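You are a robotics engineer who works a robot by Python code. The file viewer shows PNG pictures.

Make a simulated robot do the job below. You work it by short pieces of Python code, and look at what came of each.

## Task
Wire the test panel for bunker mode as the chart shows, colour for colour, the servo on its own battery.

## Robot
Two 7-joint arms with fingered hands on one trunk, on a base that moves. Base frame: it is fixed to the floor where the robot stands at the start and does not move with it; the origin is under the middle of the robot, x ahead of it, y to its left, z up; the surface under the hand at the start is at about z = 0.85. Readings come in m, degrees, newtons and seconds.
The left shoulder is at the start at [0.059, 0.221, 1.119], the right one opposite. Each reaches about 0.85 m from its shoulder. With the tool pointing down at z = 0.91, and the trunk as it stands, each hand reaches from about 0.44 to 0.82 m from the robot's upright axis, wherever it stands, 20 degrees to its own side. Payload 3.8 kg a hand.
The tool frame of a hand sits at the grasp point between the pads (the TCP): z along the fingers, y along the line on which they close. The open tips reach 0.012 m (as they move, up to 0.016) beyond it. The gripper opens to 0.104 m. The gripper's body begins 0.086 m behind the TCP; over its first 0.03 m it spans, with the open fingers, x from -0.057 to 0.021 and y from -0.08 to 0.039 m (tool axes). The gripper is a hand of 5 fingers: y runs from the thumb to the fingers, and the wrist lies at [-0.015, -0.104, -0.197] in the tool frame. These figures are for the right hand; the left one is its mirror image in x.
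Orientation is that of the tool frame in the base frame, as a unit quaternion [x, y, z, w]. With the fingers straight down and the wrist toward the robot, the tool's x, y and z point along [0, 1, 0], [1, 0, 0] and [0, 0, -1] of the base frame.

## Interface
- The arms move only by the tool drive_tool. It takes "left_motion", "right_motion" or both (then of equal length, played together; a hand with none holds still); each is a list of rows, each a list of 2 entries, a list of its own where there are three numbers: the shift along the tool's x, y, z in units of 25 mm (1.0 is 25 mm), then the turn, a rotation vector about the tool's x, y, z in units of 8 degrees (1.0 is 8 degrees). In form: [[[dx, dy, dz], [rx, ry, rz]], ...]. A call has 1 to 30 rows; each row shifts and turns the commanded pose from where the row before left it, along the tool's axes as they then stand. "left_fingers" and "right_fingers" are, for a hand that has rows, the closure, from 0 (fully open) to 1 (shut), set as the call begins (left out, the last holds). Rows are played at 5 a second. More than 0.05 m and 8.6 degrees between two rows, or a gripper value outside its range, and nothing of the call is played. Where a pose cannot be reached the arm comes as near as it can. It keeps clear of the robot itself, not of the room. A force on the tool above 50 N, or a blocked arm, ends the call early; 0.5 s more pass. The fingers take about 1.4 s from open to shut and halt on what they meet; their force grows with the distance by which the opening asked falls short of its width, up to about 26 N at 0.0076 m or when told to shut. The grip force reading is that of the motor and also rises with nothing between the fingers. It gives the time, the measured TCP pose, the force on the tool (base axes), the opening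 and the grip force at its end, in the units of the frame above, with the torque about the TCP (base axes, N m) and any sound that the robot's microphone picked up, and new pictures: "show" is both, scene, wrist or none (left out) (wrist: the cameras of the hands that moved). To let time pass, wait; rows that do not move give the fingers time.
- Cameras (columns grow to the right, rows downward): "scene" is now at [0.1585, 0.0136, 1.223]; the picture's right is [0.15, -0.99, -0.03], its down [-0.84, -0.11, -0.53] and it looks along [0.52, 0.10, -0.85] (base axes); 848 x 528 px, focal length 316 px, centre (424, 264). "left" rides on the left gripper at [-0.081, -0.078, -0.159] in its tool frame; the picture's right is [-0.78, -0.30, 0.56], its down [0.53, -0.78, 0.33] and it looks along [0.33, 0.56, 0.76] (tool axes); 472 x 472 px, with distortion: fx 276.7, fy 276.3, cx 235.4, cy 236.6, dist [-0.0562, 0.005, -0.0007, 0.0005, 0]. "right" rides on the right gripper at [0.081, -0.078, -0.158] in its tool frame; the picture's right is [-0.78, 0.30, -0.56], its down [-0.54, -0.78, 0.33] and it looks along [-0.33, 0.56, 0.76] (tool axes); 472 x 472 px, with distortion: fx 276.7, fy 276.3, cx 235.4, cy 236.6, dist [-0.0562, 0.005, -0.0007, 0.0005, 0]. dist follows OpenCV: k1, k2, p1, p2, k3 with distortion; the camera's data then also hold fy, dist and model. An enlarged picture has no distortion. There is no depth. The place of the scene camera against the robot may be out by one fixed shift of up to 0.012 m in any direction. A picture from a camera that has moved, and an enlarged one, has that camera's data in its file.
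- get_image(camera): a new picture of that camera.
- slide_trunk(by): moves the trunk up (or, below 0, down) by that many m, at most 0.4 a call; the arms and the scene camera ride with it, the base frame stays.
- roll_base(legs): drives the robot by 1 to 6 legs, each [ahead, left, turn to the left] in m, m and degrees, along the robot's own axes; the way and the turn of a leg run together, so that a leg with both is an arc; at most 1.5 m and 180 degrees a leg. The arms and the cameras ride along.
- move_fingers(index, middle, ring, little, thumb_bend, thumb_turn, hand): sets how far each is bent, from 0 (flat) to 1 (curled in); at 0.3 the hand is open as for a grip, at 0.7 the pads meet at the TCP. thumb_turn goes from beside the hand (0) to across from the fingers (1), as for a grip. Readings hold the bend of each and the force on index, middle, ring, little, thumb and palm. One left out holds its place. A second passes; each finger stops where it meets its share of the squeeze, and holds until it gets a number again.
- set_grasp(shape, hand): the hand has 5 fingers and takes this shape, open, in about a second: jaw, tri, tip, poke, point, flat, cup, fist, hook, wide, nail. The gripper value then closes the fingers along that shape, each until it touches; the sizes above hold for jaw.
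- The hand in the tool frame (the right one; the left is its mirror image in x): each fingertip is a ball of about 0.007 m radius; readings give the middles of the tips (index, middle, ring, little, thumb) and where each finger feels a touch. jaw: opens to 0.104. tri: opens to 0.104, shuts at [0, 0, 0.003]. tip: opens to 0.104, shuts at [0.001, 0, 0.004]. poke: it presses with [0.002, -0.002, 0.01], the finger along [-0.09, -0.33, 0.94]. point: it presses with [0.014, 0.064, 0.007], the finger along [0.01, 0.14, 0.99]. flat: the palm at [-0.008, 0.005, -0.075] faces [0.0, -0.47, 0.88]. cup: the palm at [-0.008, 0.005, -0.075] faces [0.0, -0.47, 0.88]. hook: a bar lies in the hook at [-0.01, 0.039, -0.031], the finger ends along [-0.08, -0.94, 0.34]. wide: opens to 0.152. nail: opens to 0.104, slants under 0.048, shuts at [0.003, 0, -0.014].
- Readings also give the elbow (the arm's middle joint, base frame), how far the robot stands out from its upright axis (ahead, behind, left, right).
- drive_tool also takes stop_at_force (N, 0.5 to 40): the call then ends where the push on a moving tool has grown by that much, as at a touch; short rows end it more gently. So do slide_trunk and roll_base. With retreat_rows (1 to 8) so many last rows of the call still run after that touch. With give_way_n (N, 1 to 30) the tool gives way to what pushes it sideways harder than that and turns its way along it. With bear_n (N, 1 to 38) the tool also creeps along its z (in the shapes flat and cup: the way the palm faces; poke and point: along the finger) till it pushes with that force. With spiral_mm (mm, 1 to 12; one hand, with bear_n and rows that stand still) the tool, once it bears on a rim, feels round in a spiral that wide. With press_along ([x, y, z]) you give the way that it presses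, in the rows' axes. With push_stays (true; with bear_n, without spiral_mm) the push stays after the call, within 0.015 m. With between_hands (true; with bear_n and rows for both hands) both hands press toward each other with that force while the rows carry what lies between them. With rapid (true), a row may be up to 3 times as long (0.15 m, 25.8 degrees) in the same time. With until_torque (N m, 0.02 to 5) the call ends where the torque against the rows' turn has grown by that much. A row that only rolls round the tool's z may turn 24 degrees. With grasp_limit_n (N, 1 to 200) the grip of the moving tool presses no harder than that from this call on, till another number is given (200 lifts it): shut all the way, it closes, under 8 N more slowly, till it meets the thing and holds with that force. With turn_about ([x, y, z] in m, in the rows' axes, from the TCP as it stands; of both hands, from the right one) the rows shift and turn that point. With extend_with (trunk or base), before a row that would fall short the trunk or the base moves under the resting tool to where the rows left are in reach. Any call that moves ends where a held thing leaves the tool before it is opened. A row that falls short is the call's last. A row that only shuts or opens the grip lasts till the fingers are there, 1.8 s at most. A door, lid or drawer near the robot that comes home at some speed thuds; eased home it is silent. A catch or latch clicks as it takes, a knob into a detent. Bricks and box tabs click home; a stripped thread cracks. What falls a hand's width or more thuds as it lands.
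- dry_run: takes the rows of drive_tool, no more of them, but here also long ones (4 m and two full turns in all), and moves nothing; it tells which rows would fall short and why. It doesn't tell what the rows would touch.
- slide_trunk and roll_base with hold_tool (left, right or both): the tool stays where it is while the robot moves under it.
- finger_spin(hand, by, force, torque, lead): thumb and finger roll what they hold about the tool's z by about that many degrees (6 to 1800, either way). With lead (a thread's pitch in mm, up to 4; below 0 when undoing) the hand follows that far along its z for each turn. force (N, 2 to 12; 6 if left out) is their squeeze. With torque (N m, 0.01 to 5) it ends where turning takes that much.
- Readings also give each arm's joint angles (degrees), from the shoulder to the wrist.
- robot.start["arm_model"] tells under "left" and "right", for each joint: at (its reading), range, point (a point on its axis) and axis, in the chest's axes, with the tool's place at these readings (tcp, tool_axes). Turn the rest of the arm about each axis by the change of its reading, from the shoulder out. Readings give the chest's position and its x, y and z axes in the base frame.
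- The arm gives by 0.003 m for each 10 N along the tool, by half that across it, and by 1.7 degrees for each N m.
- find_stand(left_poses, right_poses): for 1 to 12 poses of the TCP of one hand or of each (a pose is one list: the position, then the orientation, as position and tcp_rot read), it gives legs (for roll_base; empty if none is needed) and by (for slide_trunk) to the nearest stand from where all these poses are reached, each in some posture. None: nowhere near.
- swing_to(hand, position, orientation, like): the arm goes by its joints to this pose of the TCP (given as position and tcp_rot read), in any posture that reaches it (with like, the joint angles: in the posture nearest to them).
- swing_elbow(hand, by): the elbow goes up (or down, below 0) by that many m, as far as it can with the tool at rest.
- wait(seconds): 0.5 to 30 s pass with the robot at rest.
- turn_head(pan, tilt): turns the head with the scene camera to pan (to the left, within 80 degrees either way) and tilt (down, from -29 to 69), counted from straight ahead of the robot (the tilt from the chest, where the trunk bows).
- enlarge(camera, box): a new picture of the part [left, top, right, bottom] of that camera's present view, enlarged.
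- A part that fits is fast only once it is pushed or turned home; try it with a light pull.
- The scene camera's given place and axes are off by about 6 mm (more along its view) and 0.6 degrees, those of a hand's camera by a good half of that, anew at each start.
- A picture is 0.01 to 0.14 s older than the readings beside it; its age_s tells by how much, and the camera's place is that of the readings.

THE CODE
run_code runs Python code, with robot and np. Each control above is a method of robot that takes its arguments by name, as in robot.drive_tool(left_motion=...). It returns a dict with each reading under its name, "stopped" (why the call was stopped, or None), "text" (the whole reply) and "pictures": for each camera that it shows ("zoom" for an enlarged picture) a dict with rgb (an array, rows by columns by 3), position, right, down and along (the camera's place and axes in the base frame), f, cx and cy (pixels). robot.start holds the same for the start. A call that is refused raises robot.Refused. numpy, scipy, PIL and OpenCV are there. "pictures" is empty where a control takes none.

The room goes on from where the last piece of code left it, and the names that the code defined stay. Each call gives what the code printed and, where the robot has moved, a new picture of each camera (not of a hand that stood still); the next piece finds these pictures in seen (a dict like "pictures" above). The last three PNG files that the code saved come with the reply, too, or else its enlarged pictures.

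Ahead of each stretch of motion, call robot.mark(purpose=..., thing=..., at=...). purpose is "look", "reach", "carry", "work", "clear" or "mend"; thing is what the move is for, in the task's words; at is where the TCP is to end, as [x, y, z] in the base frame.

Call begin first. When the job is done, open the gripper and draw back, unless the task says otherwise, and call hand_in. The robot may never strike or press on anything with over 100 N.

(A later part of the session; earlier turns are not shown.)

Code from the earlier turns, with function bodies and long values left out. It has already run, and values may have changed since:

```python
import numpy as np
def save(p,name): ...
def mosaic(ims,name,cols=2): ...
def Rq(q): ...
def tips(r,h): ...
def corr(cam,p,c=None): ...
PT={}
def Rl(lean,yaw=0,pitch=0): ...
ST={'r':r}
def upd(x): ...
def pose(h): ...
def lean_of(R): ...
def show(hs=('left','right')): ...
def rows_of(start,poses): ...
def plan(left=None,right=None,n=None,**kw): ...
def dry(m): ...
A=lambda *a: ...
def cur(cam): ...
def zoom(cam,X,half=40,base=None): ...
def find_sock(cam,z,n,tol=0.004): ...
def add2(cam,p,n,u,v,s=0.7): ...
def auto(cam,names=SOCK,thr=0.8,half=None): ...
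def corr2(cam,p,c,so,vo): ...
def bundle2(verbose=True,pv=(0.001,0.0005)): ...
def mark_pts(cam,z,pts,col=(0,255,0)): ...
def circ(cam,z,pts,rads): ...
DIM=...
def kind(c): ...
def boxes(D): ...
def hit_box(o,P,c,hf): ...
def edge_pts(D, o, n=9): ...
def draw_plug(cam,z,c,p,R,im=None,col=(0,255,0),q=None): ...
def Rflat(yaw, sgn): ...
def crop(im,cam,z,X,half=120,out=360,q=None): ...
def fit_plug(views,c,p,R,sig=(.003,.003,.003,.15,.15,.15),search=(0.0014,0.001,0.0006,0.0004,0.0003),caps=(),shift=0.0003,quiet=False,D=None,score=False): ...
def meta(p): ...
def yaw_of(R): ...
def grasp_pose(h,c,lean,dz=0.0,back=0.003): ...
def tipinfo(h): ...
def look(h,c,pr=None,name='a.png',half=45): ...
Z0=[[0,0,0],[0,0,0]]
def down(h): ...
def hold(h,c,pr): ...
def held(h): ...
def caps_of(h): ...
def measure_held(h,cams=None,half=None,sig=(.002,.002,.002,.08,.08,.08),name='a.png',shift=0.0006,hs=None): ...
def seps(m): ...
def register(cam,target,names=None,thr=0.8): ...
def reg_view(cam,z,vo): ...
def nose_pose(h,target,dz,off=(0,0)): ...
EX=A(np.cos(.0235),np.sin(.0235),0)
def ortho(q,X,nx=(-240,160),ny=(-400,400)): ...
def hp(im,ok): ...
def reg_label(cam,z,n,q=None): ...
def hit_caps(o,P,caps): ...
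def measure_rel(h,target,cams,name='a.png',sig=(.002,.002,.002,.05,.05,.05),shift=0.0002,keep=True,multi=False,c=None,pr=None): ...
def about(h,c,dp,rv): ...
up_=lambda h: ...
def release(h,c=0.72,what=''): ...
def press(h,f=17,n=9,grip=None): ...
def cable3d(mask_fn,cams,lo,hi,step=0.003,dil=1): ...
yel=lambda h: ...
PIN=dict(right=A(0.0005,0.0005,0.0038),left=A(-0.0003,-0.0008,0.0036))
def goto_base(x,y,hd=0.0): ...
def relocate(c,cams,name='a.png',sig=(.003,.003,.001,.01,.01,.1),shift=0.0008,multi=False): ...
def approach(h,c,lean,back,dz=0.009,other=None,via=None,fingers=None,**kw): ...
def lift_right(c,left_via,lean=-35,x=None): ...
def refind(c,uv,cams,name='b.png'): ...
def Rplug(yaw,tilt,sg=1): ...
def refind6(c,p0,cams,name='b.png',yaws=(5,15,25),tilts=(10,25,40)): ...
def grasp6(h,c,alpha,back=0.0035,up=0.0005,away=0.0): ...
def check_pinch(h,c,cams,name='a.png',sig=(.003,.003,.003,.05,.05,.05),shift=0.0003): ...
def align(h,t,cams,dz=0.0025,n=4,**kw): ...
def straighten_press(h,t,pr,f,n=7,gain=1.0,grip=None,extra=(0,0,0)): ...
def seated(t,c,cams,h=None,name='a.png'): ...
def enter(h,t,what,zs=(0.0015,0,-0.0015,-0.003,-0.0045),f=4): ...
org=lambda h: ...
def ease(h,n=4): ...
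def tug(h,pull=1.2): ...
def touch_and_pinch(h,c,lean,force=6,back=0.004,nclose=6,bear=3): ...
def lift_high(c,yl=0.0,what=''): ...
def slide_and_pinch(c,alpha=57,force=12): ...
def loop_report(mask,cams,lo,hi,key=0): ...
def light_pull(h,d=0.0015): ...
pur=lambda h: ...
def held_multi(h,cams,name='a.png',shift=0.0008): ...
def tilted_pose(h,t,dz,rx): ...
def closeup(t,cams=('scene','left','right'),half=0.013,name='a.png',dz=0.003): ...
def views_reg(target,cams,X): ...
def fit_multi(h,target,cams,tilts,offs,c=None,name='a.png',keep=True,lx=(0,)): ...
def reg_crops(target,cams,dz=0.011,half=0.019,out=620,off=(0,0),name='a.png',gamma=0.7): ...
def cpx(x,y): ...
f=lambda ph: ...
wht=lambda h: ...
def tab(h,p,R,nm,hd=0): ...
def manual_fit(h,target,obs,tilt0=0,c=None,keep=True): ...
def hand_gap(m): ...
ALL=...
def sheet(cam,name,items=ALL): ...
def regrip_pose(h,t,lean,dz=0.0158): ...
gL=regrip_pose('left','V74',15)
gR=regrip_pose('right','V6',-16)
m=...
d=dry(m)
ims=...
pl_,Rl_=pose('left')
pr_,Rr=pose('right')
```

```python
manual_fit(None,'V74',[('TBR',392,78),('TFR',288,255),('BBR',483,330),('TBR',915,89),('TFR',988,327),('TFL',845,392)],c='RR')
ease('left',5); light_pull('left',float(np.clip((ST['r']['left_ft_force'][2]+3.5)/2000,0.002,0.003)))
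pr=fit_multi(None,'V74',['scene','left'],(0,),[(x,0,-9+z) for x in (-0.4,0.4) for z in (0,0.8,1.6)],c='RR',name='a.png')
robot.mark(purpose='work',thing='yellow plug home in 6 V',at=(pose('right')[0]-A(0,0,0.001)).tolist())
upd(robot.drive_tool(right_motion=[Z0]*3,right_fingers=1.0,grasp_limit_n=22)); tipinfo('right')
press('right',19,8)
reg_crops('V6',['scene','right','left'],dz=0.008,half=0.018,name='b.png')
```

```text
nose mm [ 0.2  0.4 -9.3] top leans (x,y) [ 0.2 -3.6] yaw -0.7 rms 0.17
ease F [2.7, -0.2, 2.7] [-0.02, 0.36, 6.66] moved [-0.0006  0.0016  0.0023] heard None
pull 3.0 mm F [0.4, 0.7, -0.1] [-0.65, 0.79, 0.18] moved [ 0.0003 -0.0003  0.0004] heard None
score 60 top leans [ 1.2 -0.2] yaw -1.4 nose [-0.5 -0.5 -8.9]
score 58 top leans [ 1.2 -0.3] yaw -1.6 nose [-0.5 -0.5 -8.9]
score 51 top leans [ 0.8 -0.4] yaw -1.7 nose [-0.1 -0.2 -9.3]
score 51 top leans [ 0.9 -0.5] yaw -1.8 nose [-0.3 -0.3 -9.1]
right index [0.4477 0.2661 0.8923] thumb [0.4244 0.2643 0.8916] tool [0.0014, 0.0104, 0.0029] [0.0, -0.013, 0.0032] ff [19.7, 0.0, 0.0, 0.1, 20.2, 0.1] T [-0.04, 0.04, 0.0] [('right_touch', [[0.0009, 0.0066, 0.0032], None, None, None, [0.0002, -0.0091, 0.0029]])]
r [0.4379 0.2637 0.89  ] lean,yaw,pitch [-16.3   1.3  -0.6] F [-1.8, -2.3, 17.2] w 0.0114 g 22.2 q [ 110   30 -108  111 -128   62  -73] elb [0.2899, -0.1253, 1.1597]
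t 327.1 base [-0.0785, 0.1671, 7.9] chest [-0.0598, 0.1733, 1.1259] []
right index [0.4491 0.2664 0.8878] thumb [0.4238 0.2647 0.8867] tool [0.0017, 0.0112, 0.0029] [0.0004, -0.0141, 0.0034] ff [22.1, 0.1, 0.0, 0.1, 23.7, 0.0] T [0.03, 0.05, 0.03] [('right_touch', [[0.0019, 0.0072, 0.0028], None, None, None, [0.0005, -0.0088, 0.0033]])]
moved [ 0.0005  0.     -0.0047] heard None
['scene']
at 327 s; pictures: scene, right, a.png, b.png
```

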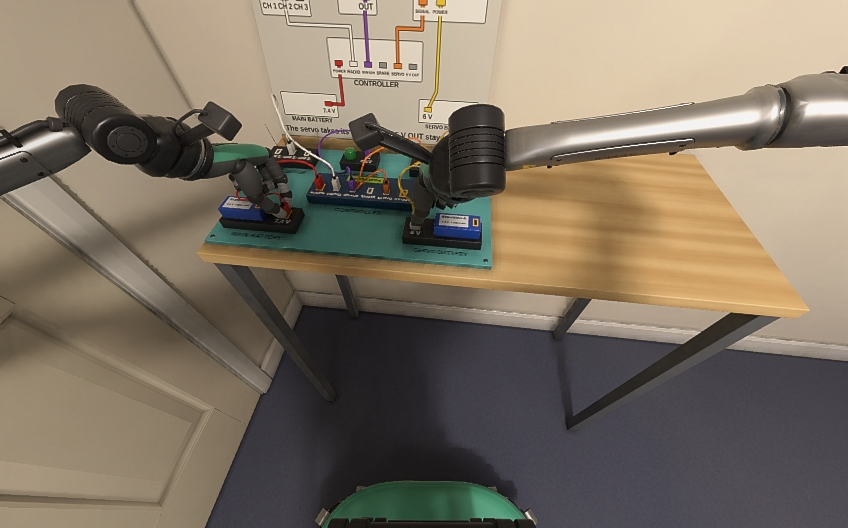

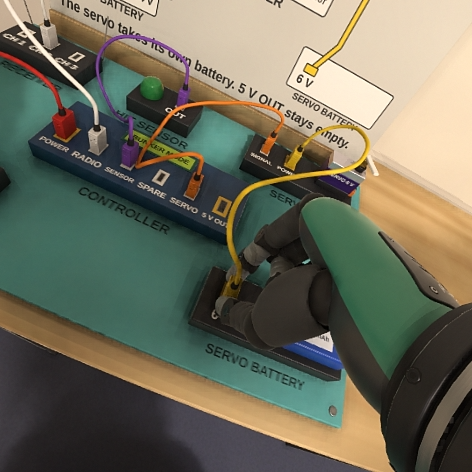

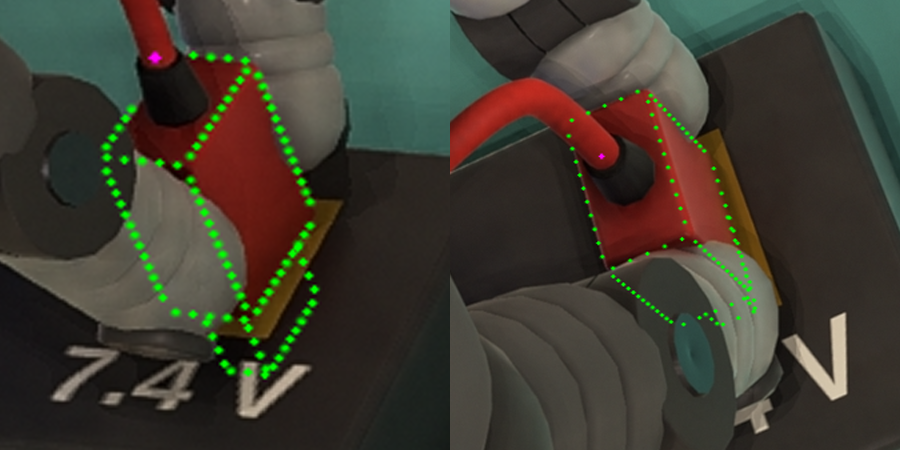

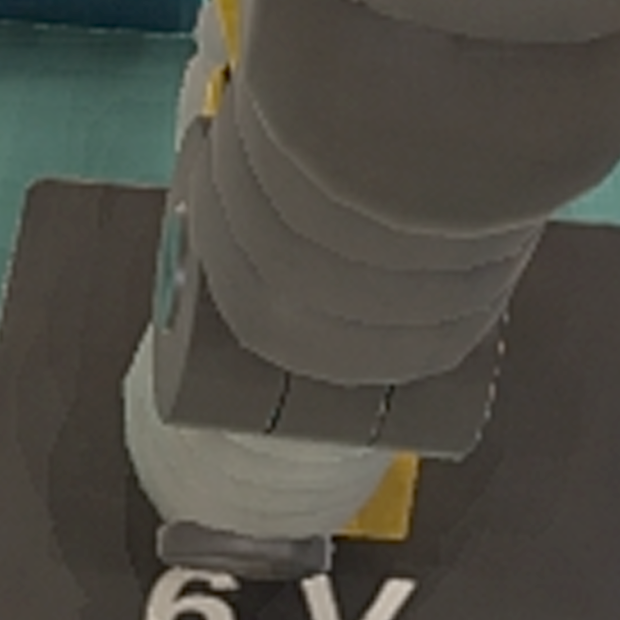

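```python
ease('right',5)
dR=float(np.clip((ST['r']['right_ft_force'][2]+3.5)/2000,0.002,0.003))
m={}
for h,d_ in (('left',0.0013),('right',dR)):
    p,R=pose(h); m[h+'_motion']=rows_of((p,R),[(p+A(0,0,d_/2),R),(p+A(0,0,d_),R)])+[Z0]*2
upd(robot.drive_tool(**m)); r=ST['r']; print('pull',r['left_ft_force'],r['left_mean force'],r['right_ft_force'],r['right_mean force'],r.get('heard'))
if not r.get('heard'):
    robot.mark(purpose='clear',thing='red and yellow battery plugs',at=[0.40,0.53,1.03])
    upd(robot.drive_tool(left_motion=[Z0]*3,right_motion=[Z0]*3,left_fingers=0.72,right_fingers=0.72)); show()
    fit_multi(None,'V74',['scene','left'],(0,),[(x,0,-9+z) for x in (-0.4,0.4) for z in (0,0.8,1.6)],c='RR',name='a.png')
    fit_multi(None,'V6',['right','left'],(0,),[(x,0,-9+z) for x in (-0.4,0.4) for z in (0,0.8,1.6)],c='YL',name='b.png')
    sheet('right','c.png',[('V6','YL'),('SPOW','YR'),('SIGNAL','OR'),('SERVO','OL'),('SENSOR','PL')])
```

```text
ease F [0.4, -1.6, 1.8] [-0.67, -1.55, 6.38] moved [0.0009 0.0003 0.0008] heard None
pull [1.3, 1.4, -0.7] [1.04, 0.9, 0.21] [-0.2, -1.5, 0.0] [0.03, -1.78, 0.04] None
l [0.431  0.4805 0.893 ] lean,yaw,pitch [15.   1.4  0.4] F [-0.9, 0.6, 0.8] w 0.0307 g 0.0 q [ 72  71 -65 110  73 -54  38] elb [0.0256, 0.6749, 1.0758]
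r [0.4373 0.2645 0.8945] lean,yaw,pitch [-15.8   1.4  -0.1] F [-0.2, -0.2, 0.0] w 0.0291 g 0.1 q [ 111   29 -108  110 -126   63  -74] elb [0.2876, -0.1228, 1.1609]
t 331.1 base [-0.0785, 0.1671, 7.9] chest [-0.0605, 0.1738, 1.1257] []
score 112 top leans [-0.1 -0.8] yaw -2.3 nose [-0.  -0.4 -8.8]
score 112 top leans [-0.1 -0.8] yaw -2.3 nose [-0.1 -0.4 -8.8]
score 112 top leans [-0.1 -0.8] yaw -2.3 nose [-0.  -0.4 -8.8]
score 111 top leans [-0.1 -0.8] yaw -2.2 nose [-0.  -0.4 -8.8]
score 0 top leans [-0. -0.] yaw -0.0 nose [-0.4  0.  -9. ]
score 0 top leans [-0. -0.] yaw -0.0 nose [-0.4  0.  -8.2]
score 0 top leans [-0. -0.] yaw -0.0 nose [-0.4  0.  -7.4]
score 0 top leans [-0. -0.] yaw -0.0 nose [ 0.4  0.  -9. ]
Traceback (most recent call last):
  File "code184", line 11, in <module>
    fit_multi(None,'V6',['right','left'],(0,),[(x,0,-9+z) for x in (-0.4,0.4) for z in (0,0.8,1.6)],c='YL',name='b.png')
    ~~~~~~~~~^^^^^^^^^^^^^^^^^^^^^^^^^^^^^^^^^^^^^^^^^^^^^^^^^^^^^^^^^^^^^^^^^^^^^^^^^^^^^^^^^^^^^^^^^^^^^^^^^^^^^^^^^^^
  File "code141", line 24, in fit_multi
    mosaic(ims,name,len(ims)); return p,R
    ~~~~~~^^^^^^^^^^^^^^^^^^^
  File "code5", line 33, in mosaic
    h=max(i.shape[0] for i in ims); w=max(i.shape[1] for i in ims)
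ValueError: max() iterable argument is empty
at 331 s; pictures: scene, right, left, a.png
```

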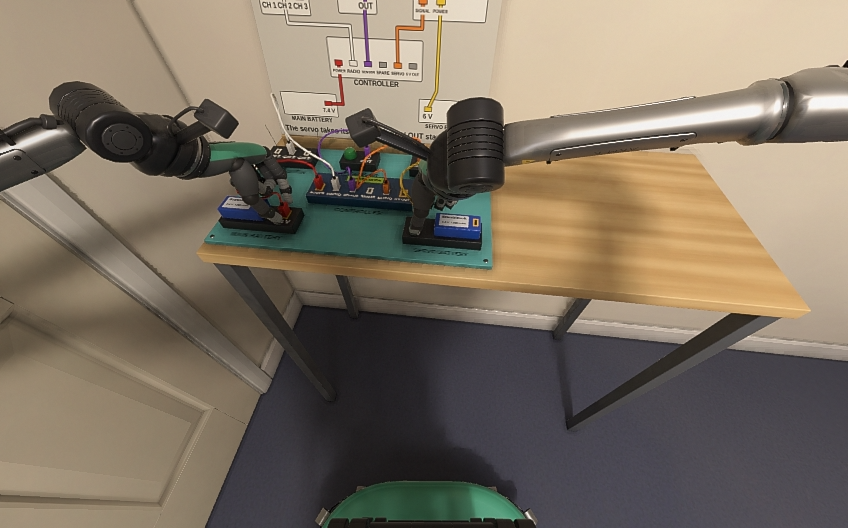

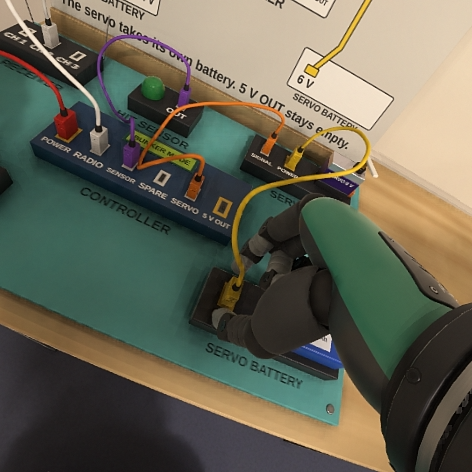

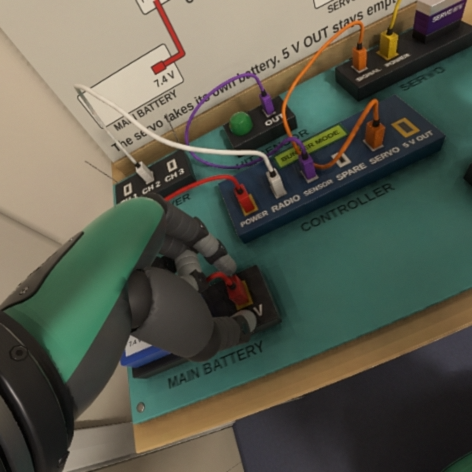

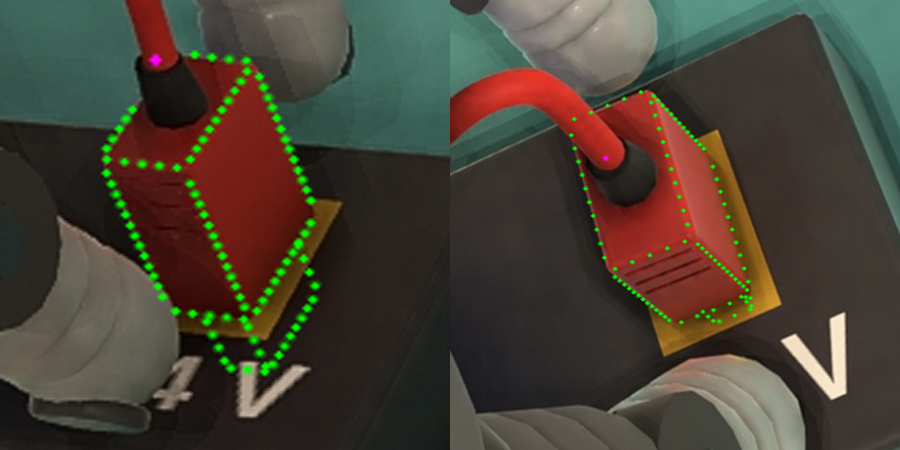

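```python
pl_,Rl_=pose('left'); pr_,Rr=pose('right')
m=plan(left=[(pl_+A(0,0.007,0.032),Rl_),(pl_+A(-0.012,0.025,0.09),Rl(17,2))],right=[(pr_+A(0,-0.009,0.032),Rr),(pr_+A(-0.018,-0.035,0.09),Rl(-19,1.5))],n=6,ease=False); d=dry(m)
if 'every row' in d['text']:
    upd(robot.drive_tool(**m))
    m=plan(left=[(A(0.36,0.50,1.05),Rl(17,4))],right=[(A(0.37,0.12,1.05),Rl(-19,4))],n=6); d=dry(m)
    if 'every row' in d['text']: upd(robot.drive_tool(**m,left_fingers=0.2,right_fingers=0.2))
    show()
    for t,c in ALL:
        Ln=DIM[kind(c)]['Ln']*1000; vs=views_reg(t,['scene','right','left'],PT[t]+A(0,0,0.008)); cams=[k for k,q in vs]
        print(t,'full depth',-Ln,cams)
        if cams:
            import io,contextlib
            b=io.StringIO()
            with contextlib.redirect_stdout(b): fit_multi(None,t,cams,(0,),[(x,0,-Ln+z) for x in (-0.4,0.4) for z in (0,0.8,1.6)],c=c,name='x.png')
            print('   ',b.getvalue().split('\n')[0])
    sheet('scene','a.png'); save(zoom('scene',A(0.55,0.39,0.95),125),'b.png')
```

```text
6 rows: every row is in reach
left fingertips at the last pose, as now bent (base frame): [[0.441, 0.504, 0.98], [0.414, 0.527, 1.025], [0.411, 0.545, 1.03], [0.409, 0.557, 1.032], [0.396, 0.504, 0.98]]
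right fingertips at the last pose, as now bent (base frame): [[0.442, 0.231, 0.979], [0.417, 0.204, 1.025], [0.414, 0.187, 1.027], [0.413, 0.173, 1.029], [0.397, 0.228, 0.98]]
6 rows: every row is in reach
left fingertips at the last pose, as now bent (base frame): [[0.382, 0.501, 1.047], [0.354, 0.522, 1.093], [0.35, 0.54, 1.096], [0.348, 0.552, 1.099], [0.337, 0.499, 1.047]]
right fingertips at the last pose, as now bent (base frame): [[0.393, 0.122, 1.048], [0.369, 0.094, 1.094], [0.367, 0.077, 1.095], [0.367, 0.063, 1.098], [0.349, 0.117, 1.048]]
l [0.3605 0.5011 1.0507] lean,yaw,pitch [17.2  4.3 -0.6] F [0.4, -0.4, 0.1] w 0.084 g 0.0 q [ 82  84 -51 120  91 -70  39] elb [-0.034, 0.6902, 1.1241]
r [0.3712 0.1202 1.0522] lean,yaw,pitch [-19.    3.9  -0.1] F [-1.4, -0.9, 0.1] w 0.0853 g 0.0 q [ 128   66  -95  135 -100   70  -97] elb [0.1704, -0.2741, 1.1839]
t 334.7 base [-0.0785, 0.1671, 7.9] chest [-0.0597, 0.1743, 1.126] []
V74 full depth -9.0 ['scene', 'left']
    score 103 top leans [-0.3 -0.7] yaw -3.0 nose [ 0.1 -0.3 -8.8]
POWER full depth -9.0 ['scene', 'right', 'left']
    score 140 top leans [-0.5  0.1] yaw 1.9 nose [-0.1  0.  -9.2]
RADIO full depth -6.2 ['scene', 'right', 'left']
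    score 150 top leans [1.7 0.2] yaw 0.8 nose [-0.3 -0.4 -6. ]
CH2 full depth -6.2 ['scene', 'right', 'left']
    score 144 top leans [1.1 1.8] yaw -0.9 nose [-0.8 -0.8 -6. ]
SENSOR full depth -6.2 ['scene', 'right', 'left']
    score 157 top leans [3.8 0.4] yaw -1.9 nose [-0.3 -0.  -5.7]
OUT full depth -6.2 ['scene', 'right', 'left']
    score 160 top leans [ 0.1 -0.7] yaw 2.7 nose [ 0. -0. -6.]
SERVO full depth -6.2 ['scene', 'right', 'left']
    score 160 top leans [-0.  -1.4] yaw 1.4 nose [-0.6 -0.2 -6. ]
SIGNAL full depth -6.2 ['scene', 'right', 'left']
    score 157 top leans [ 0.8 -0.3] yaw -2.6 nose [-0.2 -0.1 -6.1]
V6 full depth -9.0 ['scene', 'right', 'left']
    score 134 top leans [-0.6  3.2] yaw 1.1 nose [ 0.2 -0.6 -8.7]
SPOW full depth -9.0 ['scene', 'right', 'left']
    score 154 top leans [-1.3  0.4] yaw -1.9 nose [ 0.1 -0.3 -8.7]
at 335 s; pictures: scene, right, left, x.png, a.png, b.png
```

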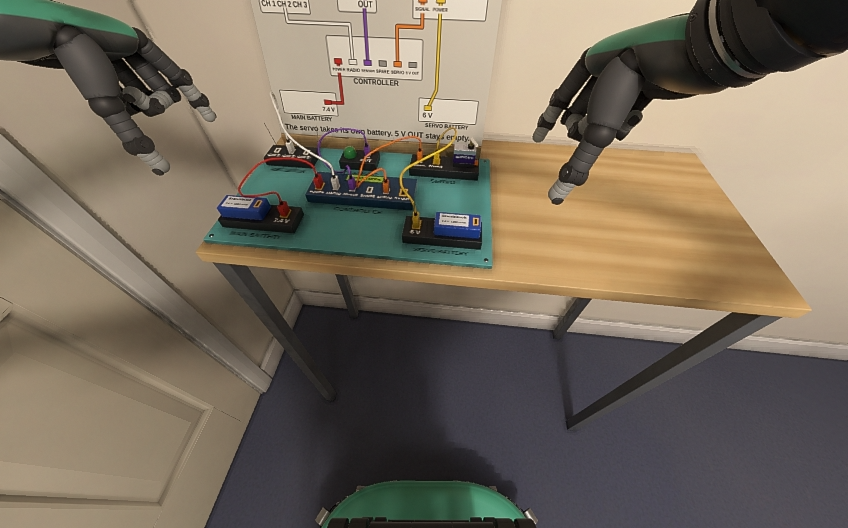

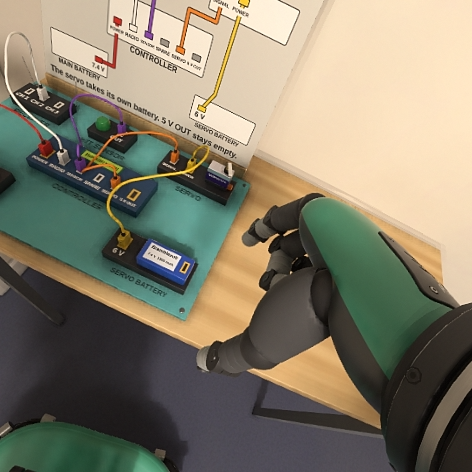

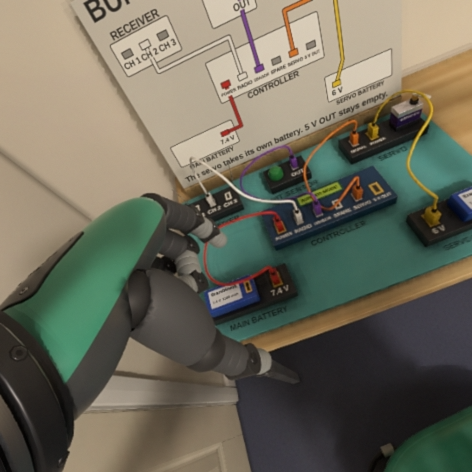

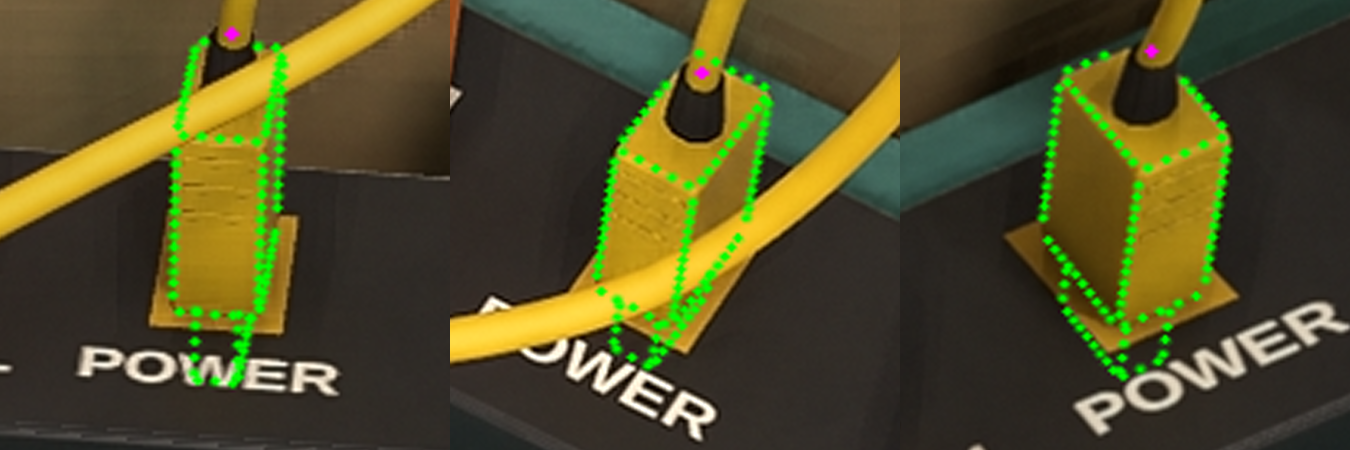

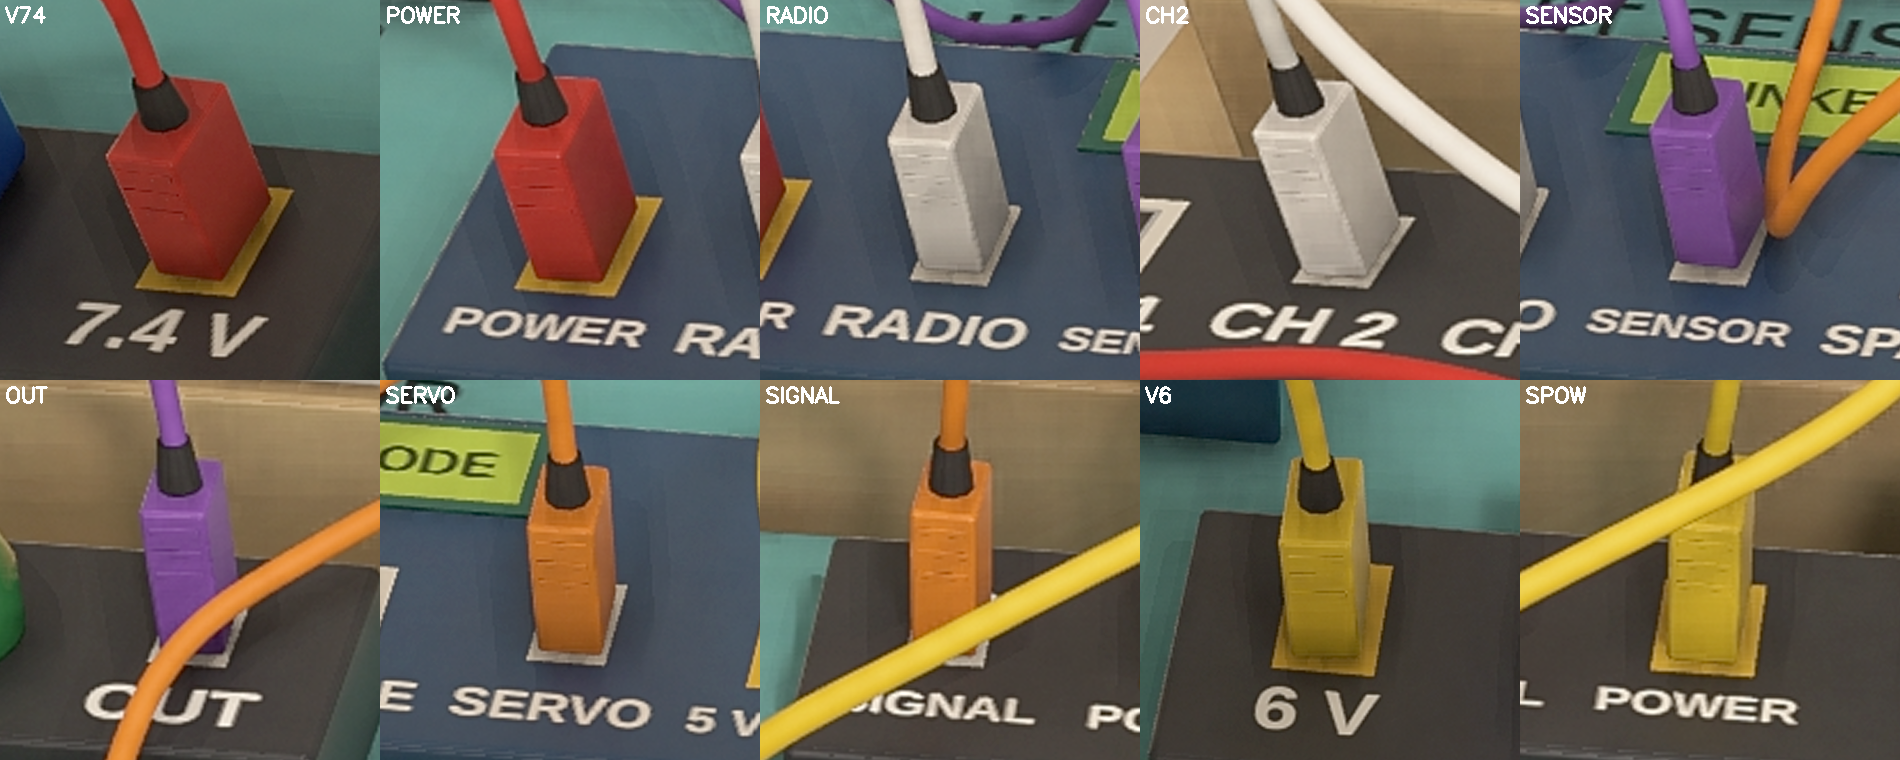

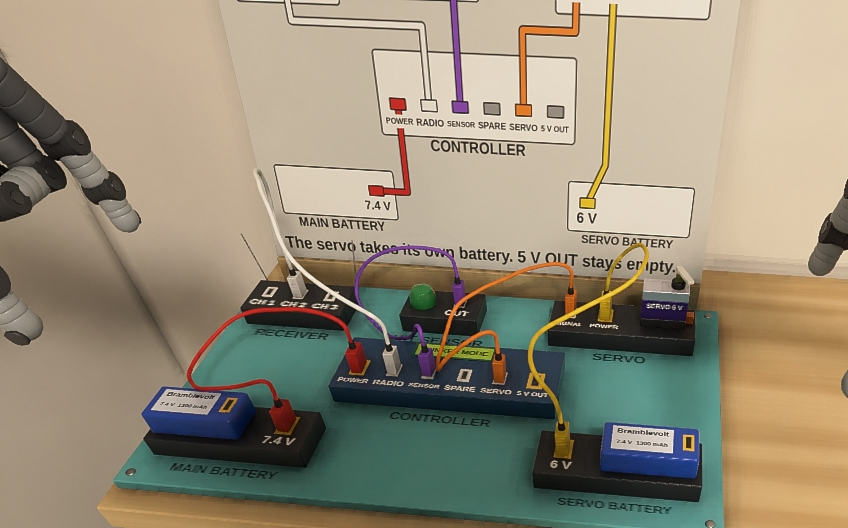

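Request:
hand_in()

```text
Handed in.
```

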